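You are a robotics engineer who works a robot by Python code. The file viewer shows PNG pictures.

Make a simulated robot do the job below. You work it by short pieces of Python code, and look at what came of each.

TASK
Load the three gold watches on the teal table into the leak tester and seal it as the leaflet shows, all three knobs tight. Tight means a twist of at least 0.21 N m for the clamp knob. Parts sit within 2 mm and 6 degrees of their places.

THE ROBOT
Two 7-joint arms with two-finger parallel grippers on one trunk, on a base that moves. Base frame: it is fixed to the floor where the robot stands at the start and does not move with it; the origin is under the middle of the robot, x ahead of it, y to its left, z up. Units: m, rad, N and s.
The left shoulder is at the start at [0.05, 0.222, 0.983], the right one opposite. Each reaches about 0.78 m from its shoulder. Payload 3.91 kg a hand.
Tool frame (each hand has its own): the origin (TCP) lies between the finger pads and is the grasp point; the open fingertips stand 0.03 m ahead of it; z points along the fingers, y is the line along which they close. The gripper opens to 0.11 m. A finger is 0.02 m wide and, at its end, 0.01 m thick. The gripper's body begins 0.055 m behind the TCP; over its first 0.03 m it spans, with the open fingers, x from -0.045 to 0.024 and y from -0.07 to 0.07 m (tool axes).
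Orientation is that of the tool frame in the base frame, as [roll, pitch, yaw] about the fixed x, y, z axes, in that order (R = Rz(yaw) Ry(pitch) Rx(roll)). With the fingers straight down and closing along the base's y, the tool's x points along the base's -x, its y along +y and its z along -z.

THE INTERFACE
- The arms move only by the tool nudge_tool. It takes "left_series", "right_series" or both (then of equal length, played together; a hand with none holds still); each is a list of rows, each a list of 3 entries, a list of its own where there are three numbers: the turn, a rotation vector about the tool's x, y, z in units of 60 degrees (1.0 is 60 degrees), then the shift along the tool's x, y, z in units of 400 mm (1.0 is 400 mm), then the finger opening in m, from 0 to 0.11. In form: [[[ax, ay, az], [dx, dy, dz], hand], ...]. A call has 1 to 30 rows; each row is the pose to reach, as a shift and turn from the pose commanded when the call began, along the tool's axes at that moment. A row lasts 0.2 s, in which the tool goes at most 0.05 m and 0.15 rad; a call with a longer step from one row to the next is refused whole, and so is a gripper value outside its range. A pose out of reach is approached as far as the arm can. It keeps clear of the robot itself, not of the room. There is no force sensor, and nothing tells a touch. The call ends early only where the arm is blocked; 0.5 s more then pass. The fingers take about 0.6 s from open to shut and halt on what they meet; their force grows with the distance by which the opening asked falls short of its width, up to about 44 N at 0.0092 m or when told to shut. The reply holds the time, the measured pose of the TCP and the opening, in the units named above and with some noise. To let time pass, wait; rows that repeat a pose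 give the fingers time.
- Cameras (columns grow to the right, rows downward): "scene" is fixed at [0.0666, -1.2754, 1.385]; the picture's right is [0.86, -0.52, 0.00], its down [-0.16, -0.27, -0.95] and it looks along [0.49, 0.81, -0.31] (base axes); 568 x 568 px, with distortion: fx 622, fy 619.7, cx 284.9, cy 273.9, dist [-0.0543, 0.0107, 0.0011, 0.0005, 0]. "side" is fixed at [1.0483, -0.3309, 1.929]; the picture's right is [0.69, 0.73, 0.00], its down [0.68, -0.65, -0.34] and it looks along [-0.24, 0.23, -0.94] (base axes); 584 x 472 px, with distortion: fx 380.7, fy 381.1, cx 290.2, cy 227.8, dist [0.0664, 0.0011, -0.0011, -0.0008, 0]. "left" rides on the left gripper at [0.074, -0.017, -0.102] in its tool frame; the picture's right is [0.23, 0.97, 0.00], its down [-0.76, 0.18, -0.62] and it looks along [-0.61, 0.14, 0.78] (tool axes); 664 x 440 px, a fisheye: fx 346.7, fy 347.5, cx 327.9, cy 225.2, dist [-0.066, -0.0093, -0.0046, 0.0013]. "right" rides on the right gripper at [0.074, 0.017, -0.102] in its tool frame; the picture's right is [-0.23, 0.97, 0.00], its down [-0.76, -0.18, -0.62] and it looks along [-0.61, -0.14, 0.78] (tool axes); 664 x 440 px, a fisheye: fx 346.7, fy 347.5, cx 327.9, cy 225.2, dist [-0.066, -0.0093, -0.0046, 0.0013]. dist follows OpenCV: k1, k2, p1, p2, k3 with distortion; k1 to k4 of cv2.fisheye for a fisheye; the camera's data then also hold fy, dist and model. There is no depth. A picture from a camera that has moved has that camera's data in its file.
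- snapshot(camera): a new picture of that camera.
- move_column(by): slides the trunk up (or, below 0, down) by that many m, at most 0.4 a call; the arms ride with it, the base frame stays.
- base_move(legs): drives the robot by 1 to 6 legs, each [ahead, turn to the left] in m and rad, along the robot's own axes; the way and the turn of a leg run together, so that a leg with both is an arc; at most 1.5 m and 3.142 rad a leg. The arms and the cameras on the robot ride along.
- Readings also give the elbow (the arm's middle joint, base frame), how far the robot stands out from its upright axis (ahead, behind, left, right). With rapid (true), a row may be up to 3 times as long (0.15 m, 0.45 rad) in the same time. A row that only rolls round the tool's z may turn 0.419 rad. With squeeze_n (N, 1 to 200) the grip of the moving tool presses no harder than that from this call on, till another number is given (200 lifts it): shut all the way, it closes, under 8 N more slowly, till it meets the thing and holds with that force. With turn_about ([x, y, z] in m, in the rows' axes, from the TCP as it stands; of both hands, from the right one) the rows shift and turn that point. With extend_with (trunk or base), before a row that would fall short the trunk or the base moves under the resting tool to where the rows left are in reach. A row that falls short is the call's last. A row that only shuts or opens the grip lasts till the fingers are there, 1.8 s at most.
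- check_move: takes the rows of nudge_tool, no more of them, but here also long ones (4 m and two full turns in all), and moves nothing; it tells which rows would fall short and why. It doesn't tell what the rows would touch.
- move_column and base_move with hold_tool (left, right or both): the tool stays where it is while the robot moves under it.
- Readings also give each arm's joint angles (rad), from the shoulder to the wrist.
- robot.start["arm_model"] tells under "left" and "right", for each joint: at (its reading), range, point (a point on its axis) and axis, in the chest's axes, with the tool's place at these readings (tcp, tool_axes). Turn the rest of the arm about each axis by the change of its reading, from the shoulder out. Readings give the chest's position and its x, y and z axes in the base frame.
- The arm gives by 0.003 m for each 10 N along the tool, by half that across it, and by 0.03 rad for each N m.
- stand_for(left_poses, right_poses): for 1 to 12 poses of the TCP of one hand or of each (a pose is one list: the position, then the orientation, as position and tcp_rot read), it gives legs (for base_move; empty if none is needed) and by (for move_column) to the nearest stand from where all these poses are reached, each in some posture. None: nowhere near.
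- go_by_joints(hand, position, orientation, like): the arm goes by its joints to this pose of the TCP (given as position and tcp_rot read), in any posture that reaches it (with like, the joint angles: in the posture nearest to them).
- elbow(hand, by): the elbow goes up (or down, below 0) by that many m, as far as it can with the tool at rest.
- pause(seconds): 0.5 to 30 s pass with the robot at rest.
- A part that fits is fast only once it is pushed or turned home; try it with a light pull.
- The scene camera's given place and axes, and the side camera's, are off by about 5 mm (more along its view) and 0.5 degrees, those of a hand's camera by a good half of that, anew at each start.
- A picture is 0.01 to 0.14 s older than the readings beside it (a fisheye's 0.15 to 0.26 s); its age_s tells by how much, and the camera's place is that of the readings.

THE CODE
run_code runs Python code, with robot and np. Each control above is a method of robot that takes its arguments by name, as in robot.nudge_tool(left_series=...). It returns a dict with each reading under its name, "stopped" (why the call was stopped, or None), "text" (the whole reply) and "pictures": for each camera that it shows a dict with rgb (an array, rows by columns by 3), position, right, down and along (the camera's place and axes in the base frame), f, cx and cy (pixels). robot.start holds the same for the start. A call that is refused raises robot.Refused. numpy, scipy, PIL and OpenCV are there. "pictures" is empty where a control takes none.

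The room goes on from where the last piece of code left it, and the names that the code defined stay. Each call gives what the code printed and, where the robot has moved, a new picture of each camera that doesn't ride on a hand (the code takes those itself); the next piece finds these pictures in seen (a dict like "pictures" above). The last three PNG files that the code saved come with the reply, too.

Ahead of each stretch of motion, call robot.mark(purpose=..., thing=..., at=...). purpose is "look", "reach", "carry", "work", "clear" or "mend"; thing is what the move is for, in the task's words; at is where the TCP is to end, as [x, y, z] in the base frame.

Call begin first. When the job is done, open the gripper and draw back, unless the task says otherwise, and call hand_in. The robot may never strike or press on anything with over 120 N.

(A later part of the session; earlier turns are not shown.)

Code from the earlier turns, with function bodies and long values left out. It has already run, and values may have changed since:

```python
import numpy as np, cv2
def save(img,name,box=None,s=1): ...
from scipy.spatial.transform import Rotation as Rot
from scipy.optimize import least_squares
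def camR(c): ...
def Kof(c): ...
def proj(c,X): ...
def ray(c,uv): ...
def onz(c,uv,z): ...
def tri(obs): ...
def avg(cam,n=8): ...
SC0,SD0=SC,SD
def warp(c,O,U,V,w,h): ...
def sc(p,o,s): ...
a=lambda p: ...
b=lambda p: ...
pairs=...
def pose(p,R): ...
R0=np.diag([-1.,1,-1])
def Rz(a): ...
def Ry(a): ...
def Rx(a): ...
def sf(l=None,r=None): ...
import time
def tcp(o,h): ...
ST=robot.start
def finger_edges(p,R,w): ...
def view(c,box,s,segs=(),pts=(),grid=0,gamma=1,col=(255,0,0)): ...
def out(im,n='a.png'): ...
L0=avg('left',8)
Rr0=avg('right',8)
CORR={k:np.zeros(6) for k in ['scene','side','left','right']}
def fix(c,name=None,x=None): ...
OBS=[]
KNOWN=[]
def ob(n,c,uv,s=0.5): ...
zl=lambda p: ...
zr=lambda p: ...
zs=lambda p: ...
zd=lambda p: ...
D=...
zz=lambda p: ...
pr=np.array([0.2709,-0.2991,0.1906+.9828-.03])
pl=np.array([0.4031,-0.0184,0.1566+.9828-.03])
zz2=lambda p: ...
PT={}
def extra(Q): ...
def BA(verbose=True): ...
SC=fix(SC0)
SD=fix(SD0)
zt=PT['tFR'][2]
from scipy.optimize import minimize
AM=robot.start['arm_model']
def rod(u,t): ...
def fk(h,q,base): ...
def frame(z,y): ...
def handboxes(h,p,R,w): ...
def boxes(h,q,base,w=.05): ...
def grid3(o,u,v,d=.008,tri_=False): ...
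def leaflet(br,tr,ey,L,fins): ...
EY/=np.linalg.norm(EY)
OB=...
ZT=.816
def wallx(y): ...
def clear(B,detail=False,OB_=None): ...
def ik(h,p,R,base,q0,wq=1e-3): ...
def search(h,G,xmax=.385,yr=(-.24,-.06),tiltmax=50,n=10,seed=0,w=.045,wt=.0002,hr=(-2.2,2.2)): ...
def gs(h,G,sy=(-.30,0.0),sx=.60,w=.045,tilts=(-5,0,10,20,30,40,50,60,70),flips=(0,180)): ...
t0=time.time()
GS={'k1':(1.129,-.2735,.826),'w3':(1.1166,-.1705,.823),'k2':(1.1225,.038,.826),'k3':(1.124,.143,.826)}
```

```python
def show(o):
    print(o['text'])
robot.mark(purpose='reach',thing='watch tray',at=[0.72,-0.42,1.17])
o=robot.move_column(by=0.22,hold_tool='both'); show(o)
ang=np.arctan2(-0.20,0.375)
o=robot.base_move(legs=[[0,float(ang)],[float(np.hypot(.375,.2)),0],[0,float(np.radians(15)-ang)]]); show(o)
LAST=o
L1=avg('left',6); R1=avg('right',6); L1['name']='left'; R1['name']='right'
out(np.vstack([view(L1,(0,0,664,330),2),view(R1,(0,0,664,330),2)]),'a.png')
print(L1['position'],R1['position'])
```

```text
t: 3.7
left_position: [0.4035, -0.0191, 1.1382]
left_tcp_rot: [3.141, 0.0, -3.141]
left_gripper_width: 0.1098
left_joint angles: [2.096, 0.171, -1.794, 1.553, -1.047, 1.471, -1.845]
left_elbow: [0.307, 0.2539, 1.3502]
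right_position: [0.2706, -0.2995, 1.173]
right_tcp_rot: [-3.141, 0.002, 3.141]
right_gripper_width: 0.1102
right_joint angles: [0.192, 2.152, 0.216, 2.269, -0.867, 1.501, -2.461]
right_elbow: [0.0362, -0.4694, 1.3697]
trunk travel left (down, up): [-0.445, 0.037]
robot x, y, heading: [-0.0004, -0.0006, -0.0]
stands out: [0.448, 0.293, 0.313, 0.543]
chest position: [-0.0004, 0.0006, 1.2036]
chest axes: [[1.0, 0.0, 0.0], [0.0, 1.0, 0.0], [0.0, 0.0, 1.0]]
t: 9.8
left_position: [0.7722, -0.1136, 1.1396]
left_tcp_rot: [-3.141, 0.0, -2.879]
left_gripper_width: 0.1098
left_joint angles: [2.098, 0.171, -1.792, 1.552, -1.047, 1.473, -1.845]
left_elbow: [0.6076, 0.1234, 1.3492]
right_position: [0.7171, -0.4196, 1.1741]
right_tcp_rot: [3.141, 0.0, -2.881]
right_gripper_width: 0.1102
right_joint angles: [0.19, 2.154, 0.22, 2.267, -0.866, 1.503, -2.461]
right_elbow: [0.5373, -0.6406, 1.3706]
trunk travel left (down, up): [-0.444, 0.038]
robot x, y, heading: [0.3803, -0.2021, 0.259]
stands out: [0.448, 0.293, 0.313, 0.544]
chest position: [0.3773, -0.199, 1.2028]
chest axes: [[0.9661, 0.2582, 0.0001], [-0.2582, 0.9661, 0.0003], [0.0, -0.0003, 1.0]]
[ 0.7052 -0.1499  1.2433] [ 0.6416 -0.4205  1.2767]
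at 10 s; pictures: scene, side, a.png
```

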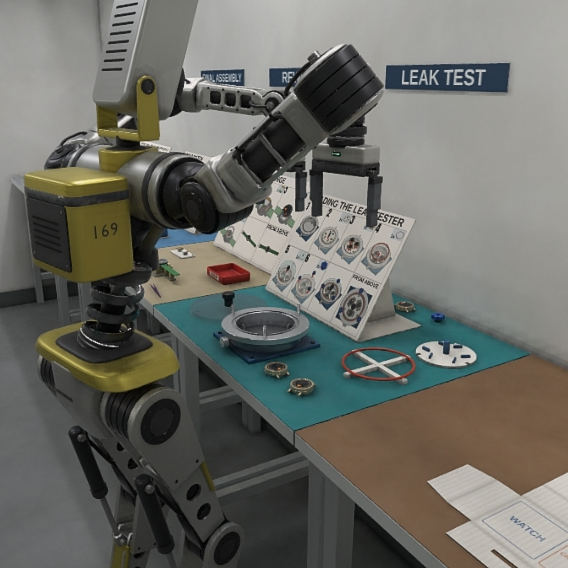

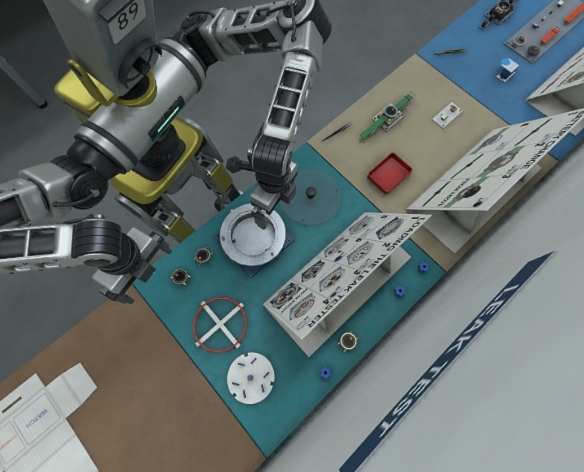

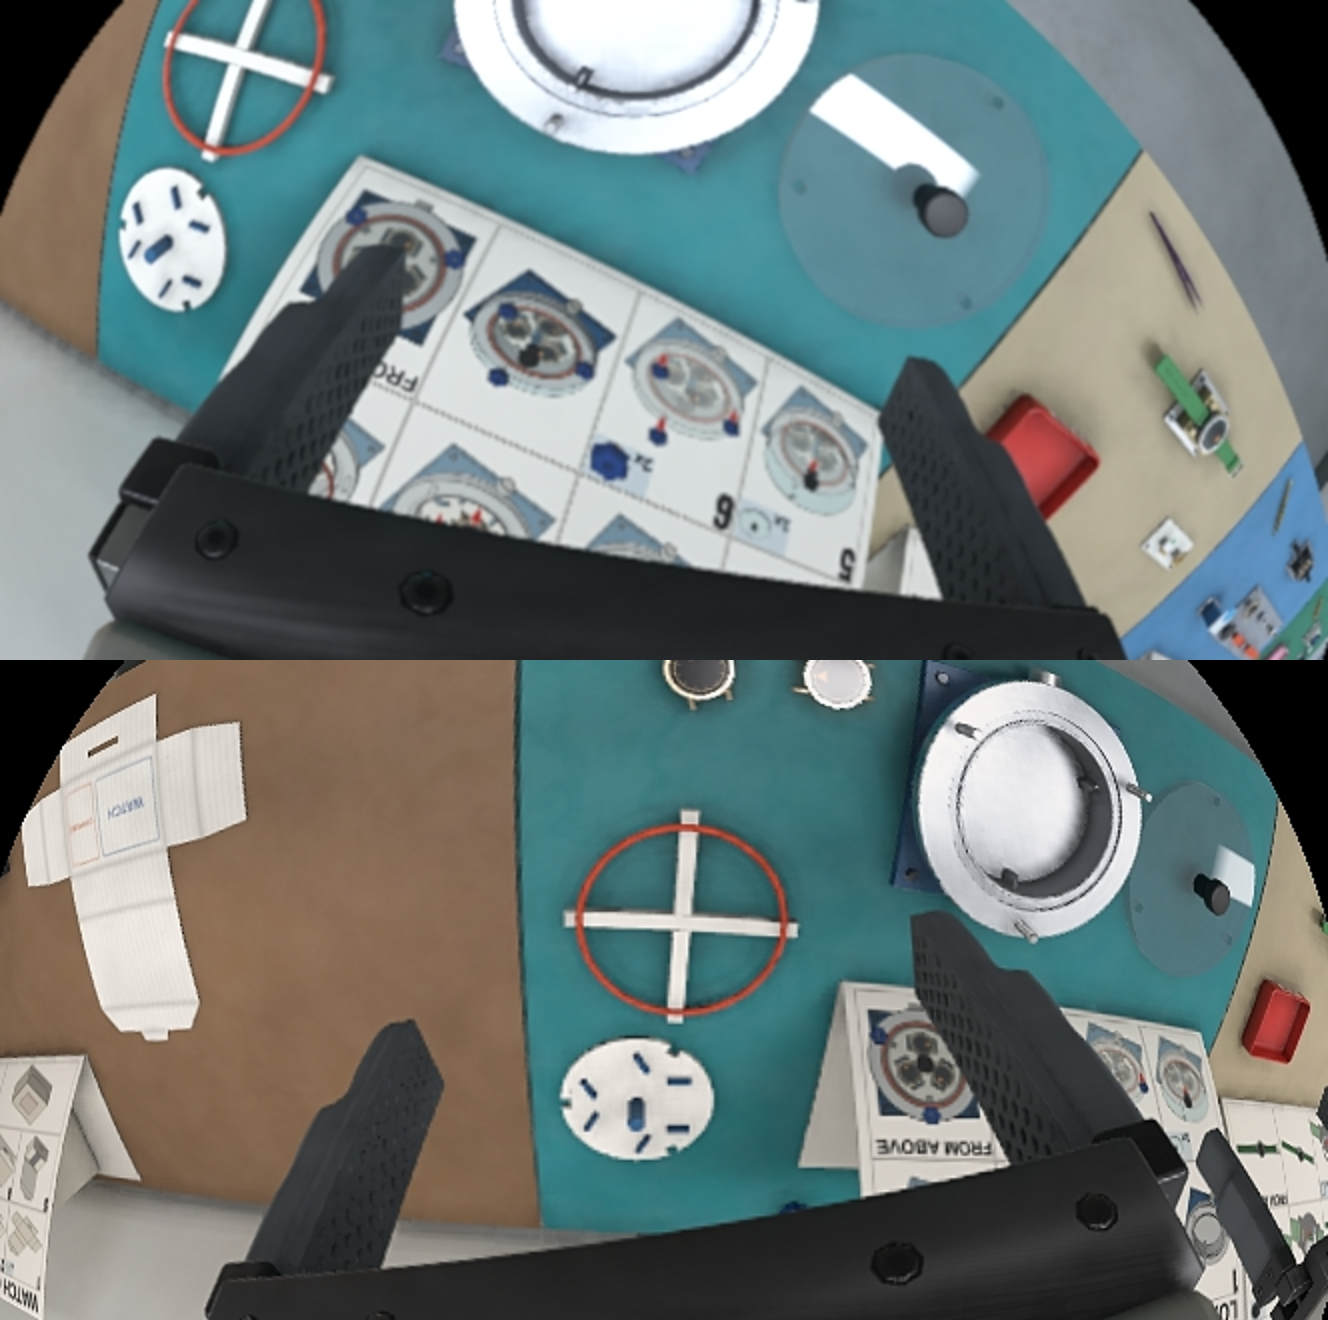

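```python
SC1=avg('scene',6); SD1=avg('side',6); SC1['name']='scene'; SD1['name']='side'
out(np.hstack([view(SD1,(200,0,340,240),5,gamma=.7),view(SC1,(270,40,410,280),5,gamma=.7)]),'a.png')
def leafview(c,s0,s1,t0,t1,n=700):
    TL,TR,BR=PT['leaf TL'],PT['leaf TR'],PT['leaf BR']; U=TR-TL; V=BR-TR
    h=int(n*(t1-t0)*np.linalg.norm(V)/((s1-s0)*np.linalg.norm(U)))
    return warp(c,TL+U*s0+V*t0,U*(s1-s0)/n,V*(t1-t0)/h,n,h)
out(np.vstack([leafview(fix(L1),.25,1.02,.5,1.02,1400),leafview(fix(R1),.25,1.02,.5,1.02,1400)]),'b.png')
out(view(R1,(250,0,650,270),3.5,grid=20),'c.png')
print(sf(l=[pose((1.115,0.15,0.84),R0)]))
for x in (1.14,1.17,1.2,1.23): print(x,sf(r=[pose((x,-.1,0.85),R0)]))
```

```text
legs: [[0.0, 0.785], [0.1061, 0.0], [0.0, -1.833]]
by: -0.3
1.14 legs: [[0.0, 0.785], [0.1061, 0.0], [0.0, 0.262]]
by: -0.3
1.17 legs: [[0.0, 0.785], [0.1061, 0.0], [0.0, 0.262]]
by: -0.3
1.2 legs: None
by: None
1.23 legs: None
by: None
at 10 s; pictures: scene, side, a.png, b.png, c.png
```

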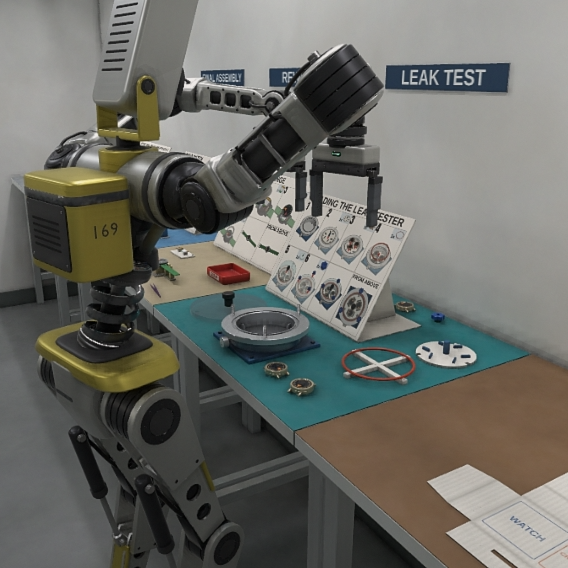

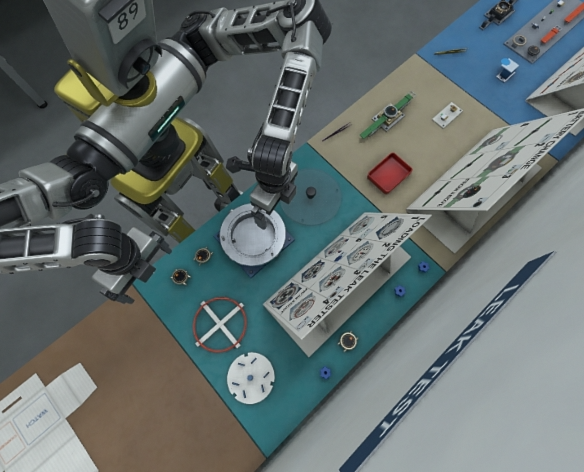

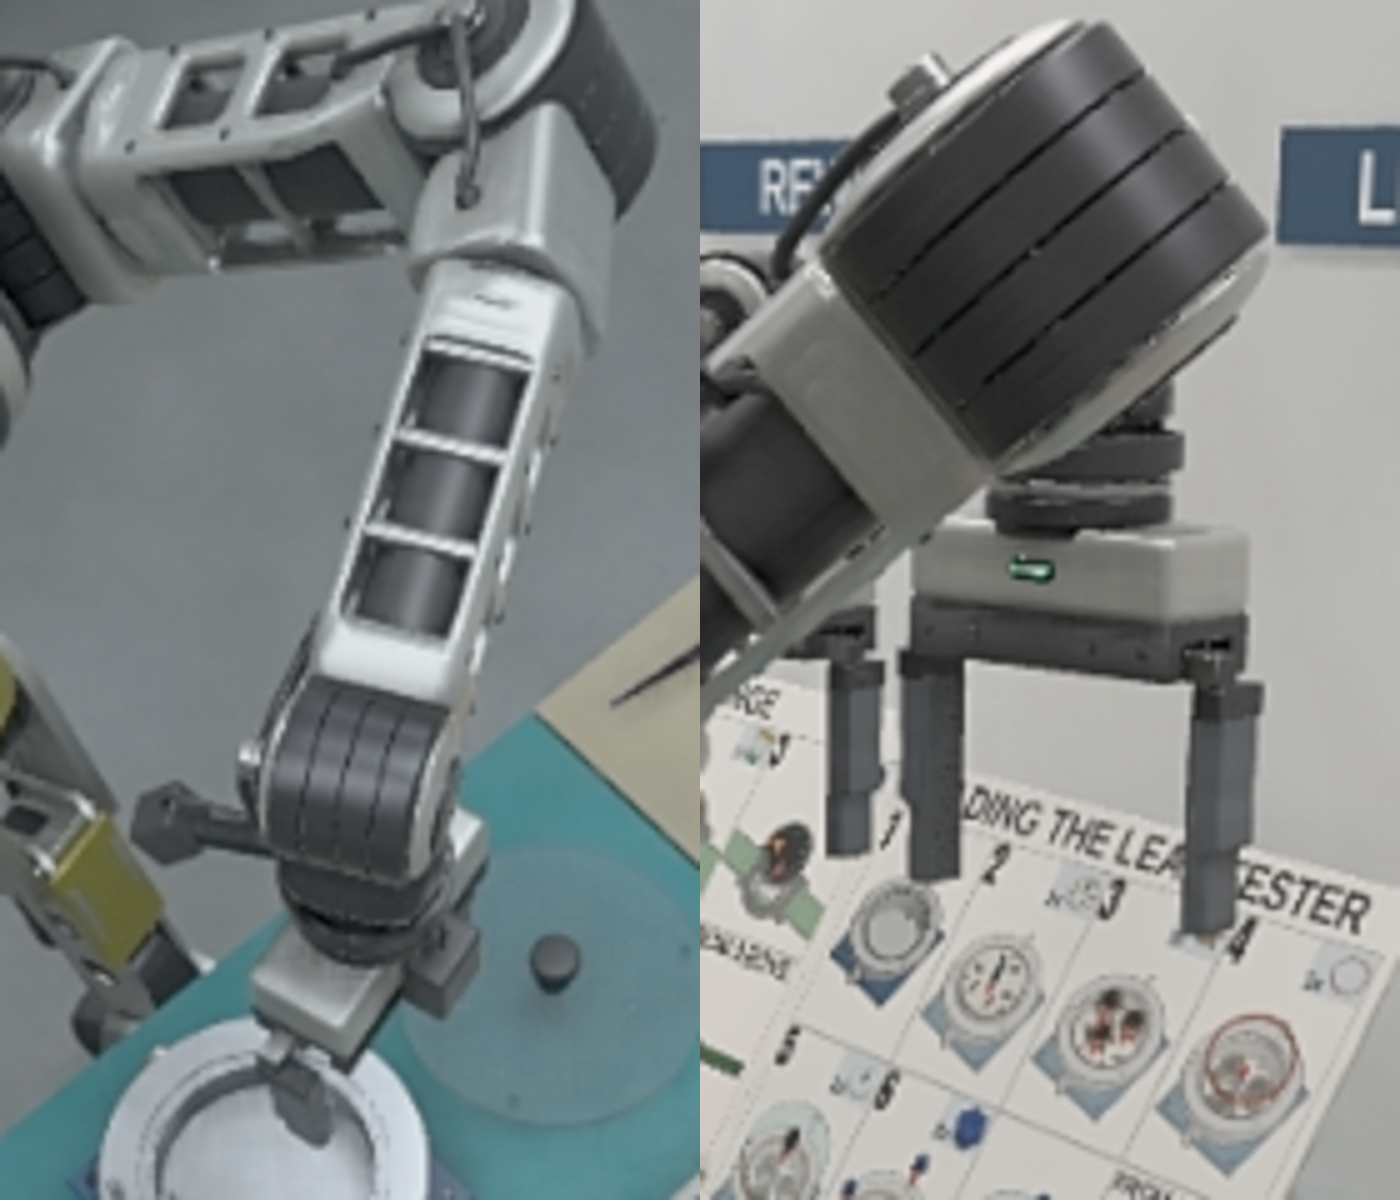

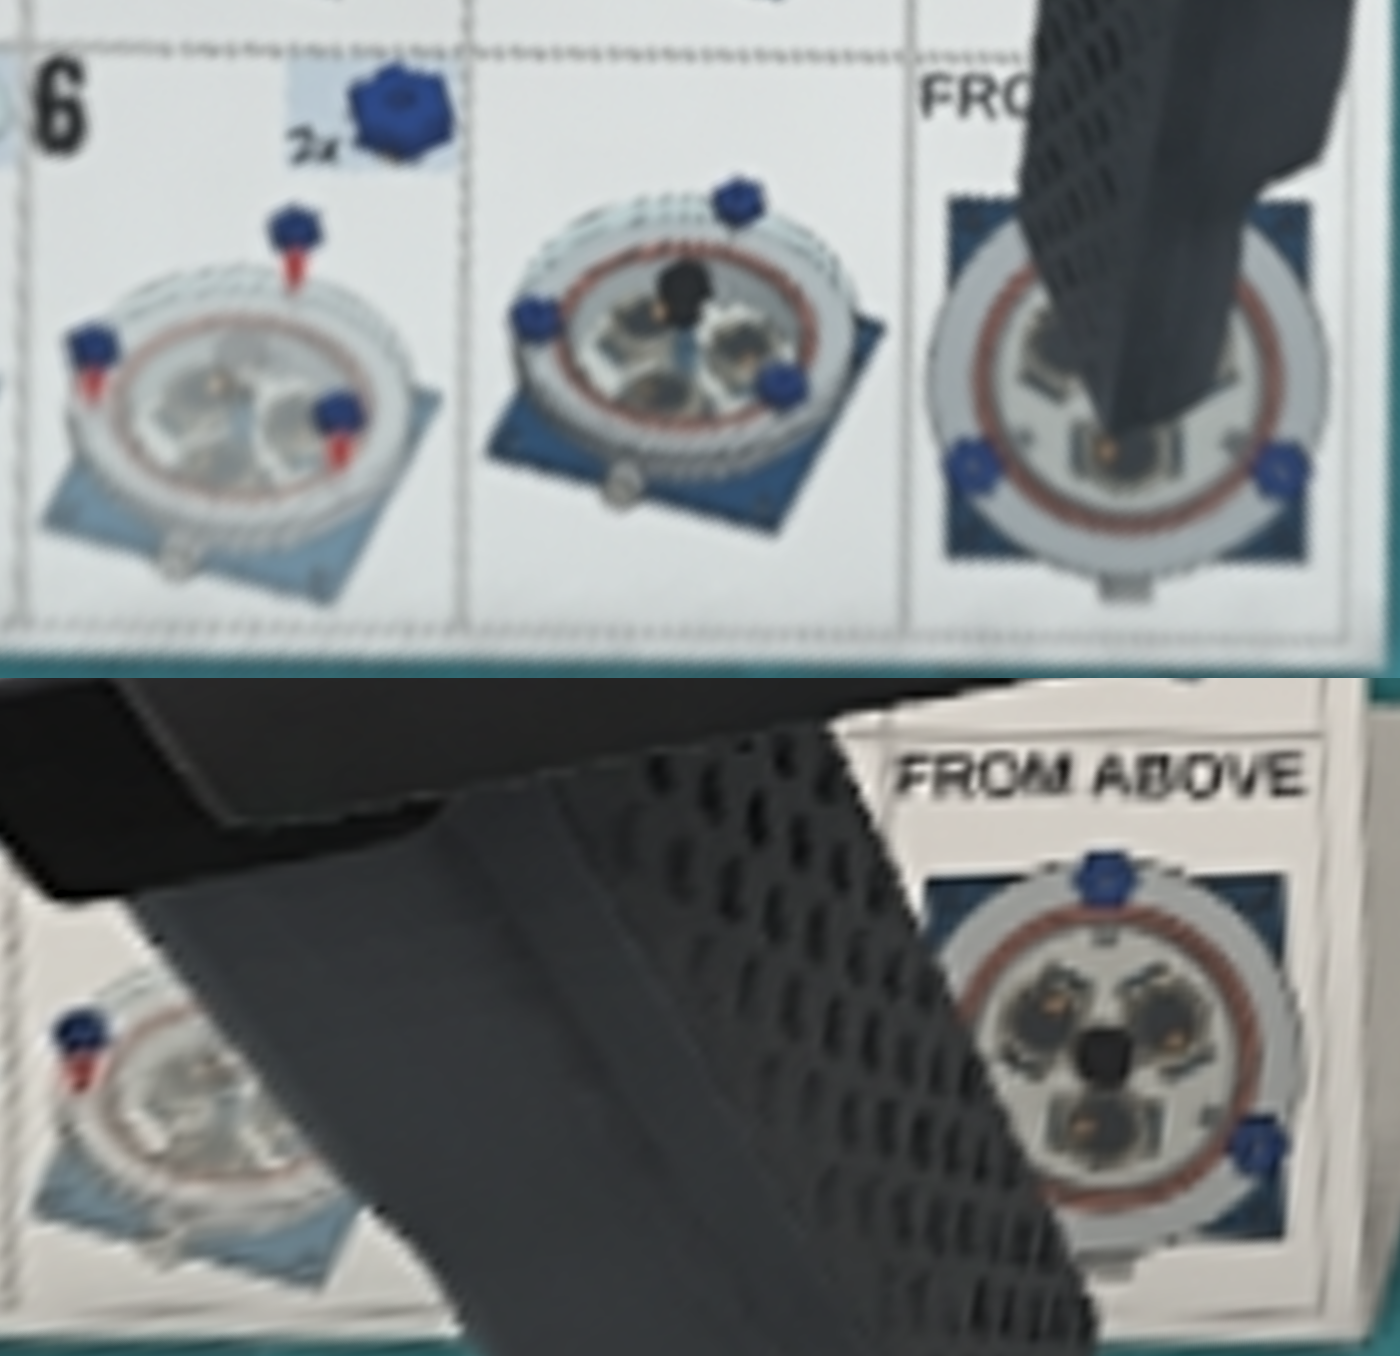

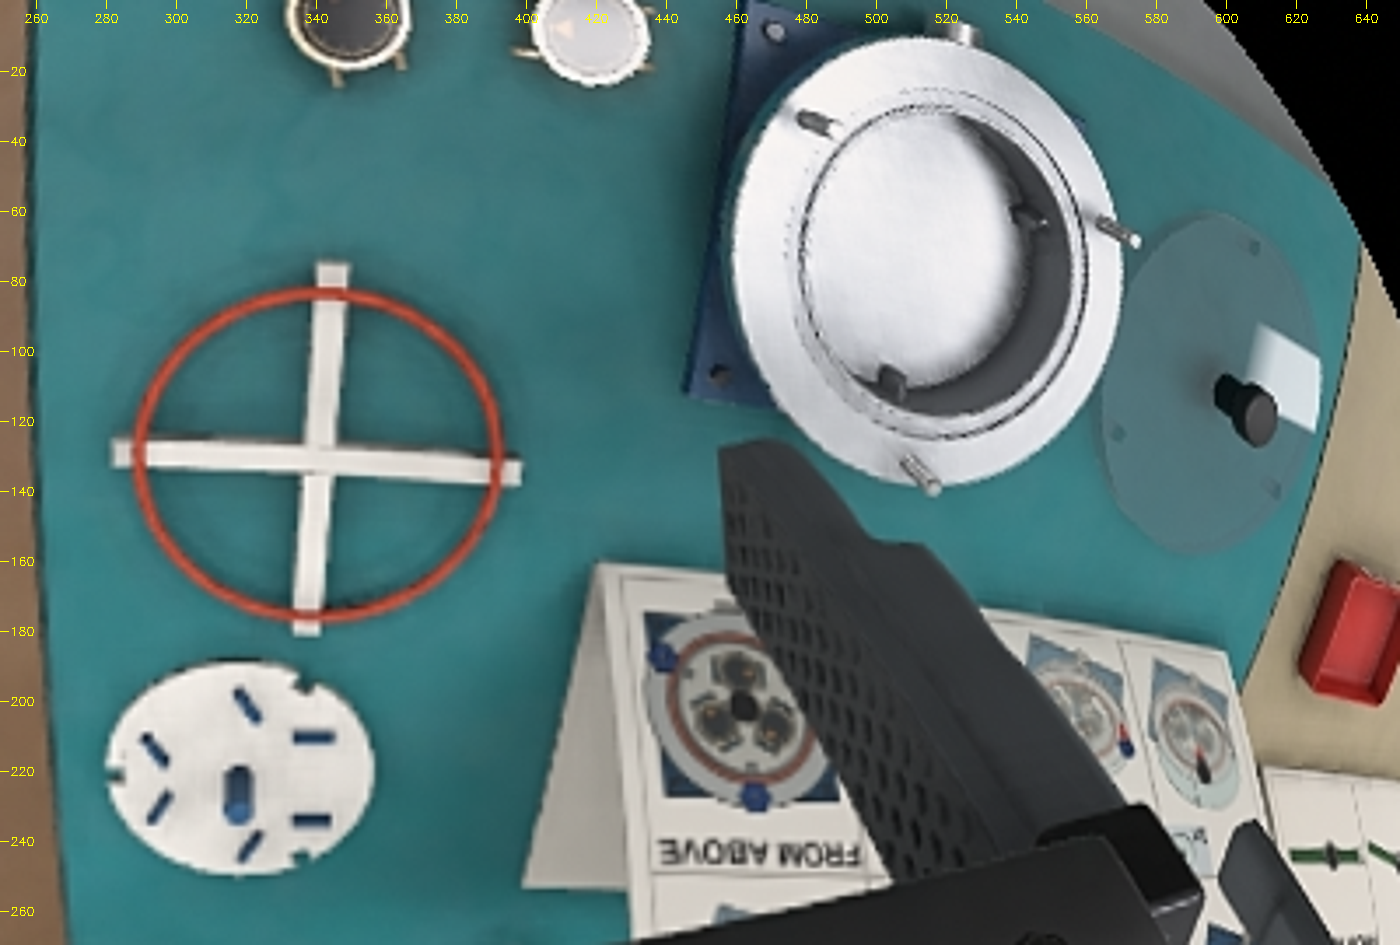

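```python
for x in (1.16,1.19,1.22): print(x,sf(r=[pose((x,-.1,1.06),R0)]).replace('\n',' '),sf(r=[pose((x,-.1,1.06),R0),pose((x-.1,-.1,1.33),R0)]).replace('\n',' '))
out(view(L1,(40,0,340,200),4.5,grid=20),'a.png')
out(view(L1,(320,0,620,220),4.5,grid=20),'b.png')
out(view(SC1,(0,280,300,568),4,grid=20,gamma=.7),'c.png')
```

```text
1.16 legs: None by: None legs: None by: None
1.19 legs: None by: None legs: None by: None
1.22 legs: None by: None legs: None by: None
at 10 s; pictures: scene, side, a.png, b.png, c.png
```

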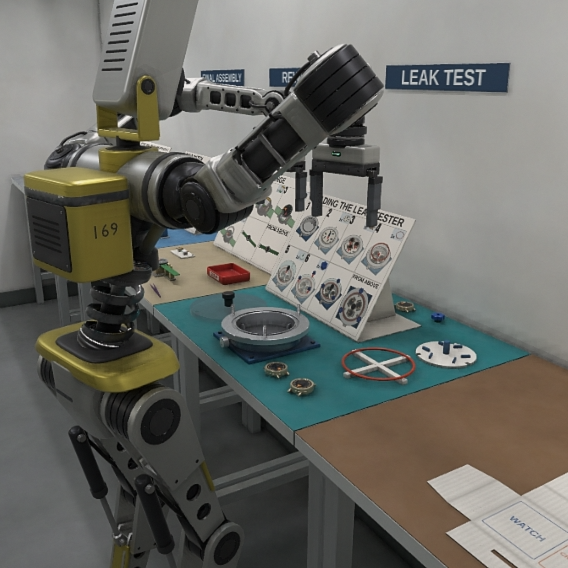

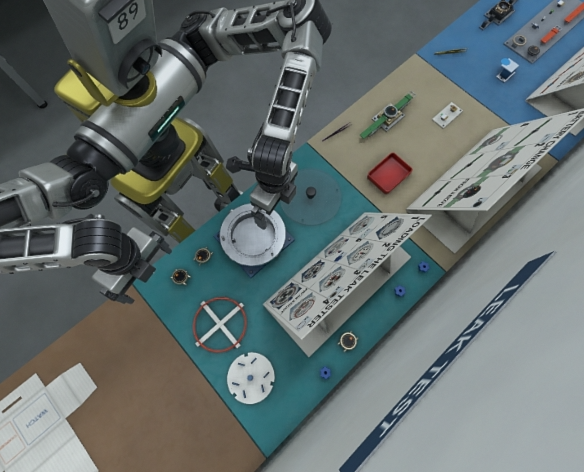

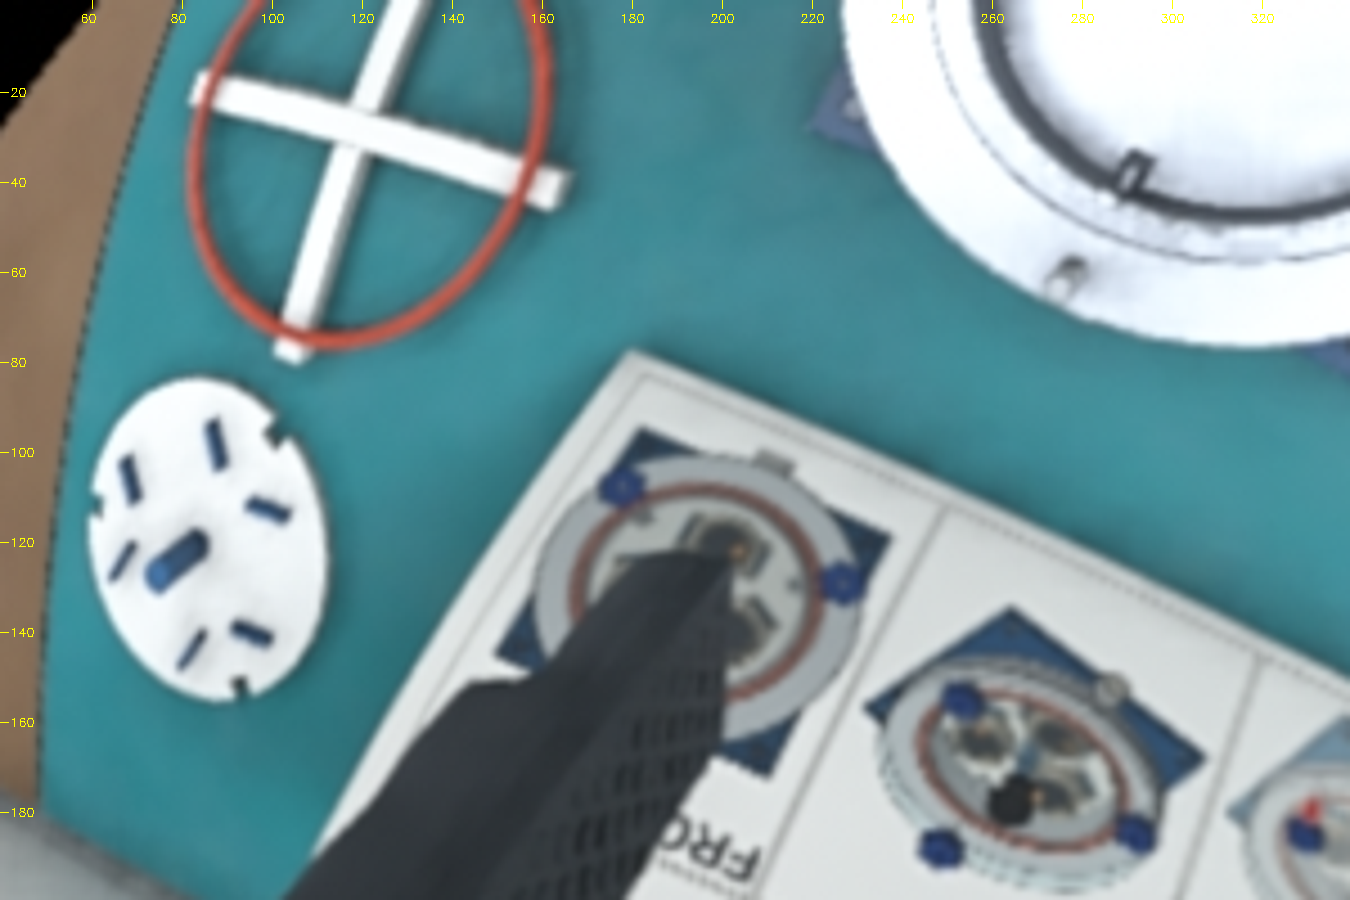

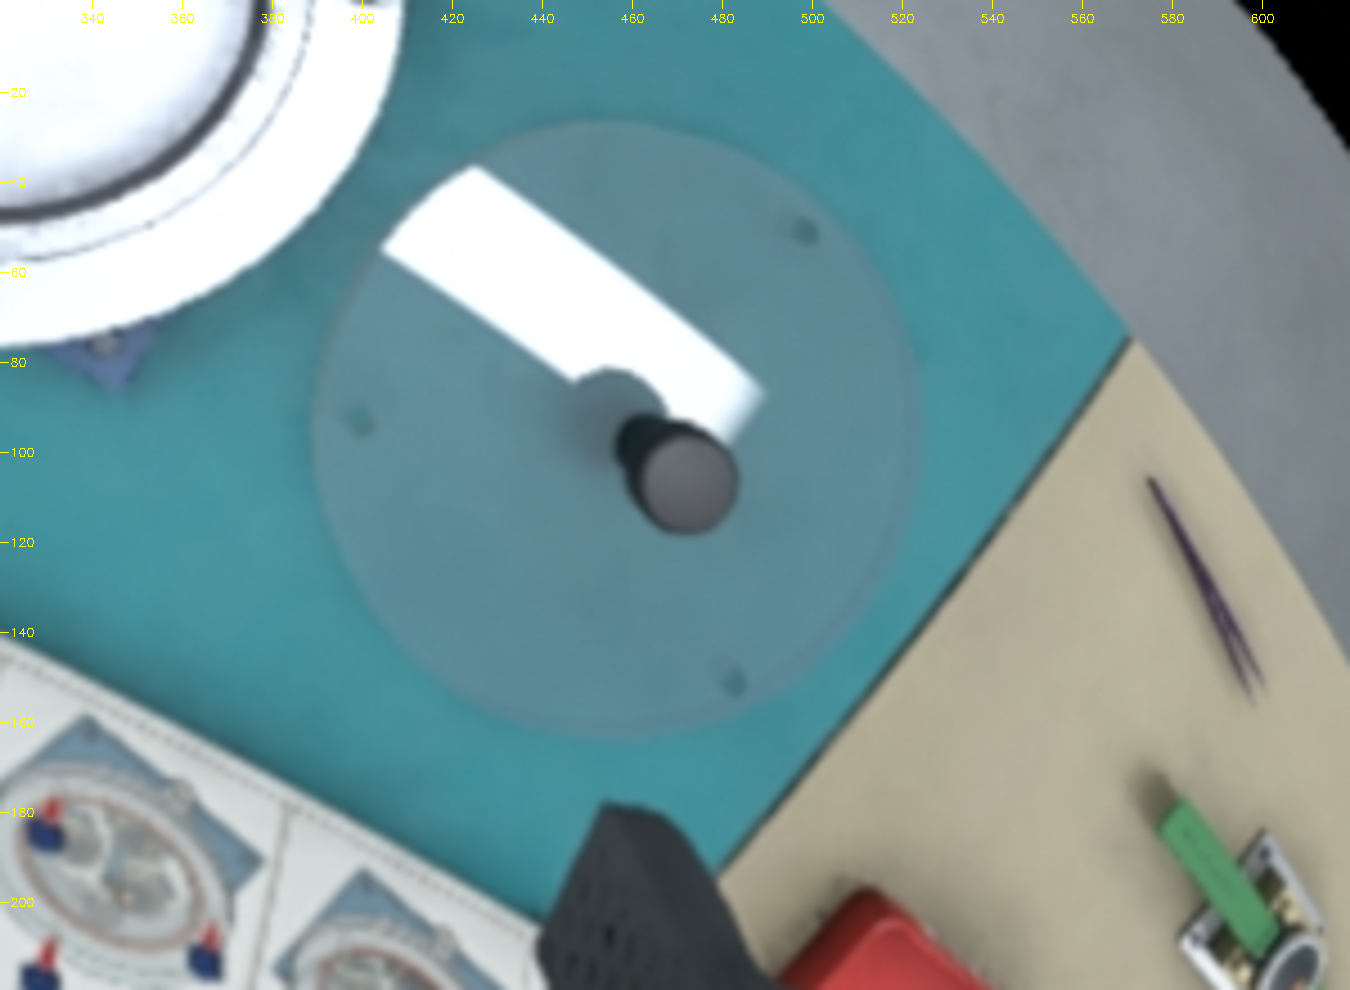

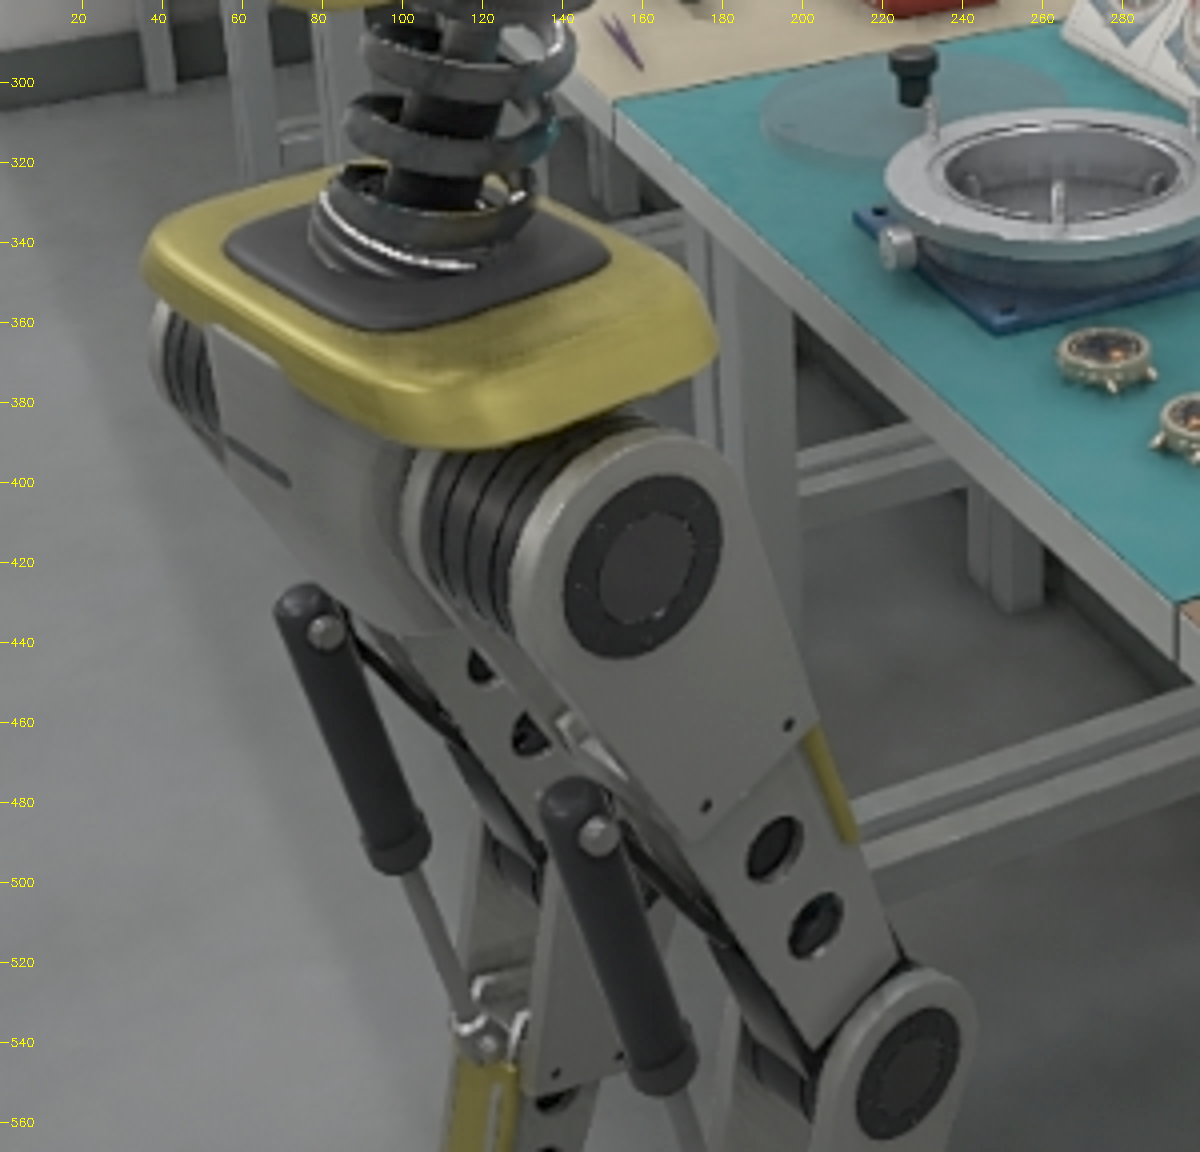

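```python
z1=lambda p:sc(p,(40,0),4.5); z2=lambda p:sc(p,(320,0),4.5); z3=lambda p:sc(p,(250,0),3.5)
for n,p in {'cross':(357,128),'tray post':(159,578),'leaf BR':(629,350),'pBR':(808,129),'sF':(1055,290),'sFb':(1074,268),'barA':(268,510),'barB':(252,633),'barC':(216,445),'barD':(131,479),'barE':(122,562),'barF':(192,650)}.items(): ob(n,L1,z1(p),.5)
for n,p in {'lh1':(805,231),'lh2':(358,419),'lh3':(735,683),'lidk':(689,485),'tFL':(1132,339),'bBL':(105,342),'pBL':(113,392),'twz':(1150,478)}.items(): ob(n,L1,z2(p),.5)
for n,p in {'cross':(320,459),'tray post':(238,812),'leaf BR':(595,563),'leaf BL':(1226,652),'pBR':(690,397),'bBR':(720,374),'bFR':(775,31),'sF':(935,488),'sFb':(908,462),'sL':(1136,241),'sR':(838,131),'sRb':(806,118),'sLb':(1103,222),'lh1':(1253,246),'lh2':(1118,433),'lh3':(1274,490),'lidk':(1261,419),'w1d':(564,29),
            'barA':(313,737),'barB':(311,820),'barC':(248,705),'barD':(154,749),'barE':(160,807),'barF':(250,846),'foot1':(522,887)}.items(): ob(n,R1,z3(p),.5)
for n,p in {'lh2':(1065,511),'lh3':(1272,329),'bBL':(986,625),'pBL':(1019,627),'sFb':(882,714),'sRb':(591,625),'sLb':(823,431),'twz':(1183,37)}.items(): ob(n,SD0,zd(p),.6)
for n,p in {'sFb':(954,268),'sRb':(748,405),'sLb':(560,267),'twz':(123,163)}.items(): ob(n,SC0,zs(p),.6)
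for n,p in {'barA':(506,899),'barB':(490,953),'barC':(455,843),'barD':(405,858),'barE':(382,936),'barF':(418,976),'foot1':(675,828)}.items(): pass
# side-camera bar order: A/B pair is the one towards +y
for n,p in {'barA':(455,843),'barB':(506,899),'barC':(405,858),'barD':(382,936),'barE':(418,976),'barF':(490,953),'foot1':(675,828)}.items(): ob(n,SD0,b(p),.5)
BA()
for k,v in PT.items(): print(k,v.round(4))
```

```text
big tFL left [0.2 1.3]
cost 38.27447536086696 309
scene [0.6  0.61 0.02] [1.9 2.9 5.1]
side [0.04 0.3  0.26] [-2.5  0.3  1.7]
left [-0.05 -0.01 -0.28] [0.5 0.1 6.6]
right [-0.2  -0.09  0.07] [-1.2  0.9  5.5]
tFR [ 0.5666 -0.5063  0.8168]
tFL [0.5782 0.1956 0.8166]
w2 [ 0.6534 -0.3944  0.8318]
w1 [ 0.6491 -0.3078  0.8319]
w2d [ 0.6449 -0.3984  0.8328]
w1d [ 0.6501 -0.3183  0.8328]
bFL [ 0.6359 -0.0818  0.8274]
bFR [ 0.6329 -0.2342  0.8285]
bBR [ 0.7837 -0.2383  0.829 ]
pFL [ 0.6247 -0.0693  0.8239]
pFR [ 0.6208 -0.2454  0.8251]
pBR [ 0.7963 -0.2494  0.8257]
lh1 [0.6445 0.0643 0.8274]
lidk [0.7309 0.0617 0.862 ]
sL [ 0.6689 -0.084   0.8901]
sR [ 0.6663 -0.2328  0.8904]
sF [ 0.7963 -0.1629  0.8913]
tray post [ 0.9981 -0.4273  0.8509]
cross [ 0.8351 -0.3978  0.8269]
w3 [ 1.1143 -0.1721  0.8317]
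k1 [ 1.1265 -0.2751  0.8351]
leaf BR [ 0.8779 -0.2766  0.8228]
leaf TR [ 1.0284 -0.2778  1.0846]
leaf TL [1.0361 0.1424 1.0849]
leaf BL [0.886  0.1436 0.8237]
tBR [ 1.1626 -0.519   0.8168]
signTL [1.1885 0.0319 1.4186]
sFb [ 0.7959 -0.1625  0.8663]
barA [ 0.9719 -0.3942  0.8278]
barB [ 1.0213 -0.3928  0.8277]
barC [ 0.9555 -0.4243  0.8275]
barD [ 0.9814 -0.4669  0.8269]
barE [ 1.0156 -0.4654  0.8276]
barF [ 1.0386 -0.4219  0.8282]
lh2 [ 0.7722 -0.0152  0.8297]
lh3 [0.7761 0.1379 0.8257]
bBL [ 0.7884 -0.0856  0.8278]
pBL [ 0.8003 -0.0763  0.8271]
twz [0.6132 0.2339 0.8217]
sRb [ 0.6654 -0.2338  0.8649]
sLb [ 0.6682 -0.0847  0.8662]
foot1 [ 1.0686 -0.2799  0.822 ]
at 10 s; pictures: none, as the robot has not moved
```

```python
from scipy.spatial.transform import Slerp
CMD={}; GRIP={'left':.11,'right':.11}
def yawR(a): return Rz(a)@R0
def yaw_of(R): return np.degrees(np.arctan2(-R[1,0],-R[0,0]))
def camtcp(c,h):
    c=c.get('raw',c); s=-1 if h=='left' else 1
    return None
def resync(o,hands=('left','right')):
    for h in hands: CMD[h]=tcp(o,h)
def baseof(o):
    c=o['chest position']; ax=np.array(o['chest axes'])
    return np.array([c[0],c[1],np.arctan2(ax[0][1],ax[0][0]),c[2]])
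def densify(h,wps,rnd):
    P=[CMD[h][0]]+[np.array(w[0],float) for w in wps]; Rs=[CMD[h][1]]+[w[1] for w in wps]
    W=[GRIP[h]]
    for w in wps: W.append(w[2] if len(w)>2 and w[2] is not None else W[-1])
    L=[max(np.linalg.norm(P[i+1]-P[i]),Rot.from_matrix(Rs[i].T@Rs[i+1]).magnitude()/3.,1e-4) for i in range(len(wps))]
    S=np.r_[0,np.cumsum(L)]; s=np.linspace(0,S[-1],400)
    p=np.stack([np.interp(s,S,[q[k] for q in P]) for k in range(3)],1); w=np.interp(s,S,W)
    q=Slerp(S,Rot.from_matrix(Rs))(s).as_quat()
    for i in range(1,len(q)):
        if q[i]@q[i-1]<0: q[i]*=-1
    k=min(int(rnd/S[-1]*400),150)
    if k>1 and len(wps)>1:
        def sm(A):
            E=np.vstack([2*A[0]-A[k:0:-1],A,2*A[-1]-A[-2:-k-2:-1]]); ker=np.hanning(2*k+3)[1:-1]; ker/=ker.sum()
            return np.stack([np.convolve(E[:,j],ker,'valid') for j in range(A.shape[1])],1)
        p=sm(p); q=sm(q)
    return S[-1],p,Rot.from_quat(q),w
def plan(paths,v=.036,rnd=.04,n=None):
    Dn={h:densify(h,wps,rnd) for h,wps in paths.items()}
    if n is None: n=max(2,int(np.ceil(max(d[0] for d in Dn.values())/v))+2)
    ramp=np.minimum(1,np.minimum((np.arange(n)+1)/2.5,(n-np.arange(n))/3.)); u=np.cumsum(ramp)/ramp.sum()
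    T_={}
    for h,(L,p,R,w) in Dn.items():
        idx=u*399; sl=Slerp(np.arange(400),R)
        T_[h]=[(np.array([np.interp(i,np.arange(400),p[:,k]) for k in range(3)]),sl(min(i,399)).as_matrix(),float(np.interp(i,np.arange(400),w))) for i in idx]
    return T_
def rows_of(h,tr):
    p0,R_=CMD[h]
    return [[list(map(float,Rot.from_matrix(R_.T@R).as_rotvec()/np.radians(60))),list(map(float,R_.T@(p-p0)/.4)),float(np.clip(w,0,.11))] for p,R,w in tr]
def report(o,hands):
    print('t',o['t'],'stopped',o['stopped'],'base',baseof(o).round(4))
    for h in hands:
        p,R=tcp(o,h)
        print(' ',h,p.round(4),'err mm',((p-CMD[h][0])*1000).round(1),'rot err deg',np.degrees(Rot.from_matrix(R@CMD[h][1].T).as_rotvec()).round(2),'yaw %.1f'%yaw_of(R),'w',o[h+'_gripper_width'],'q',np.round(o[h+'_joint angles'],2),'el',np.round(o[h+'_elbow'],3))
def run(T_,quiet=False,**kw):
    global LAST
    n=len(next(iter(T_.values())))
    for i in range(0,n,30):
        o=robot.nudge_tool(**{h+'_series':rows_of(h,tr[i:i+30]) for h,tr in T_.items()},**kw); LAST=o
        if o['stopped']:
            print('STOPPED',o['text']); resync(o,list(T_)); return o
        for h,tr in T_.items():
            p,R,w=tr[i:i+30][-1]; CMD[h]=(p,R); GRIP[h]=w
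    if not quiet: report(o,list(T_))
    return o
def go(v=.036,rnd=.04,n=None,kw={},quiet=False,**paths): return run(plan(paths,v,rnd,n),quiet,**kw)
def grip(h,w,**kw): return run({h:[(CMD[h][0],CMD[h][1],w)]},**kw)
def chk(T_):
    o=robot.check_move(**{h+'_series':rows_of(h,tr[:30]) for h,tr in T_.items()}); print(o['text'])
def shot(h,n=5):
    c=avg(h,n); c['name']=h; c['cmd']=CMD.get(h); return fix(c)
resync(LAST)
CMD['left']=(np.array([.7722,-.114,1.1402]),yawR(15.0)); CMD['right']=(np.array([.7173,-.4188,1.1743]),yawR(14.95))
TRAY=np.array([.997,-.4273])
T_=plan(dict(right=[((.90,-.425,1.02),yawR(8),.06),((.99,-.427,.935),yawR(5),.045)],left=[((.68,.09,1.10),yawR(15),.08)]))
chk(T_)
robot.mark(purpose='reach',thing='watch tray',at=[.997,-.427,.862])
run(T_)
R2=shot('right'); L2=shot('left')
out(np.vstack([view(R2,(0,0,664,330),2),view(L2,(0,0,664,330),2)]),'a.png')
```

```text
right hand would fall short: row 13 (row 13: joint 1, 2 at its end (1 is at the shoulder); short by 0.003 m and 0.0 rad; another posture of the arm reaches the last pose; with extend_with the robot looks for a place from which the rows are in reach)
t 13.2 stopped None base [ 0.3773 -0.1987  0.2616  1.2028]
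  right [ 0.9884 -0.429   0.9355] err mm [-1.6 -2.   0.5] rot err deg [ 0.04 -0.17  0.13] yaw 5.1 w 0.0452 q [-1.17  2.55  0.37  1.17 -0.72  0.94 -2.9 ] el [ 0.756 -0.495  1.285]
  left [0.6796 0.0912 1.1   ] err mm [-0.4  1.2  0. ] rot err deg [ 0.09  0.02 -0.07] yaw 14.9 w 0.0803 q [ 2.14  0.92 -1.93  2.08 -1.23  1.51 -2.06] el [0.473 0.29  1.303]
at 13 s; pictures: scene, side, a.png
```

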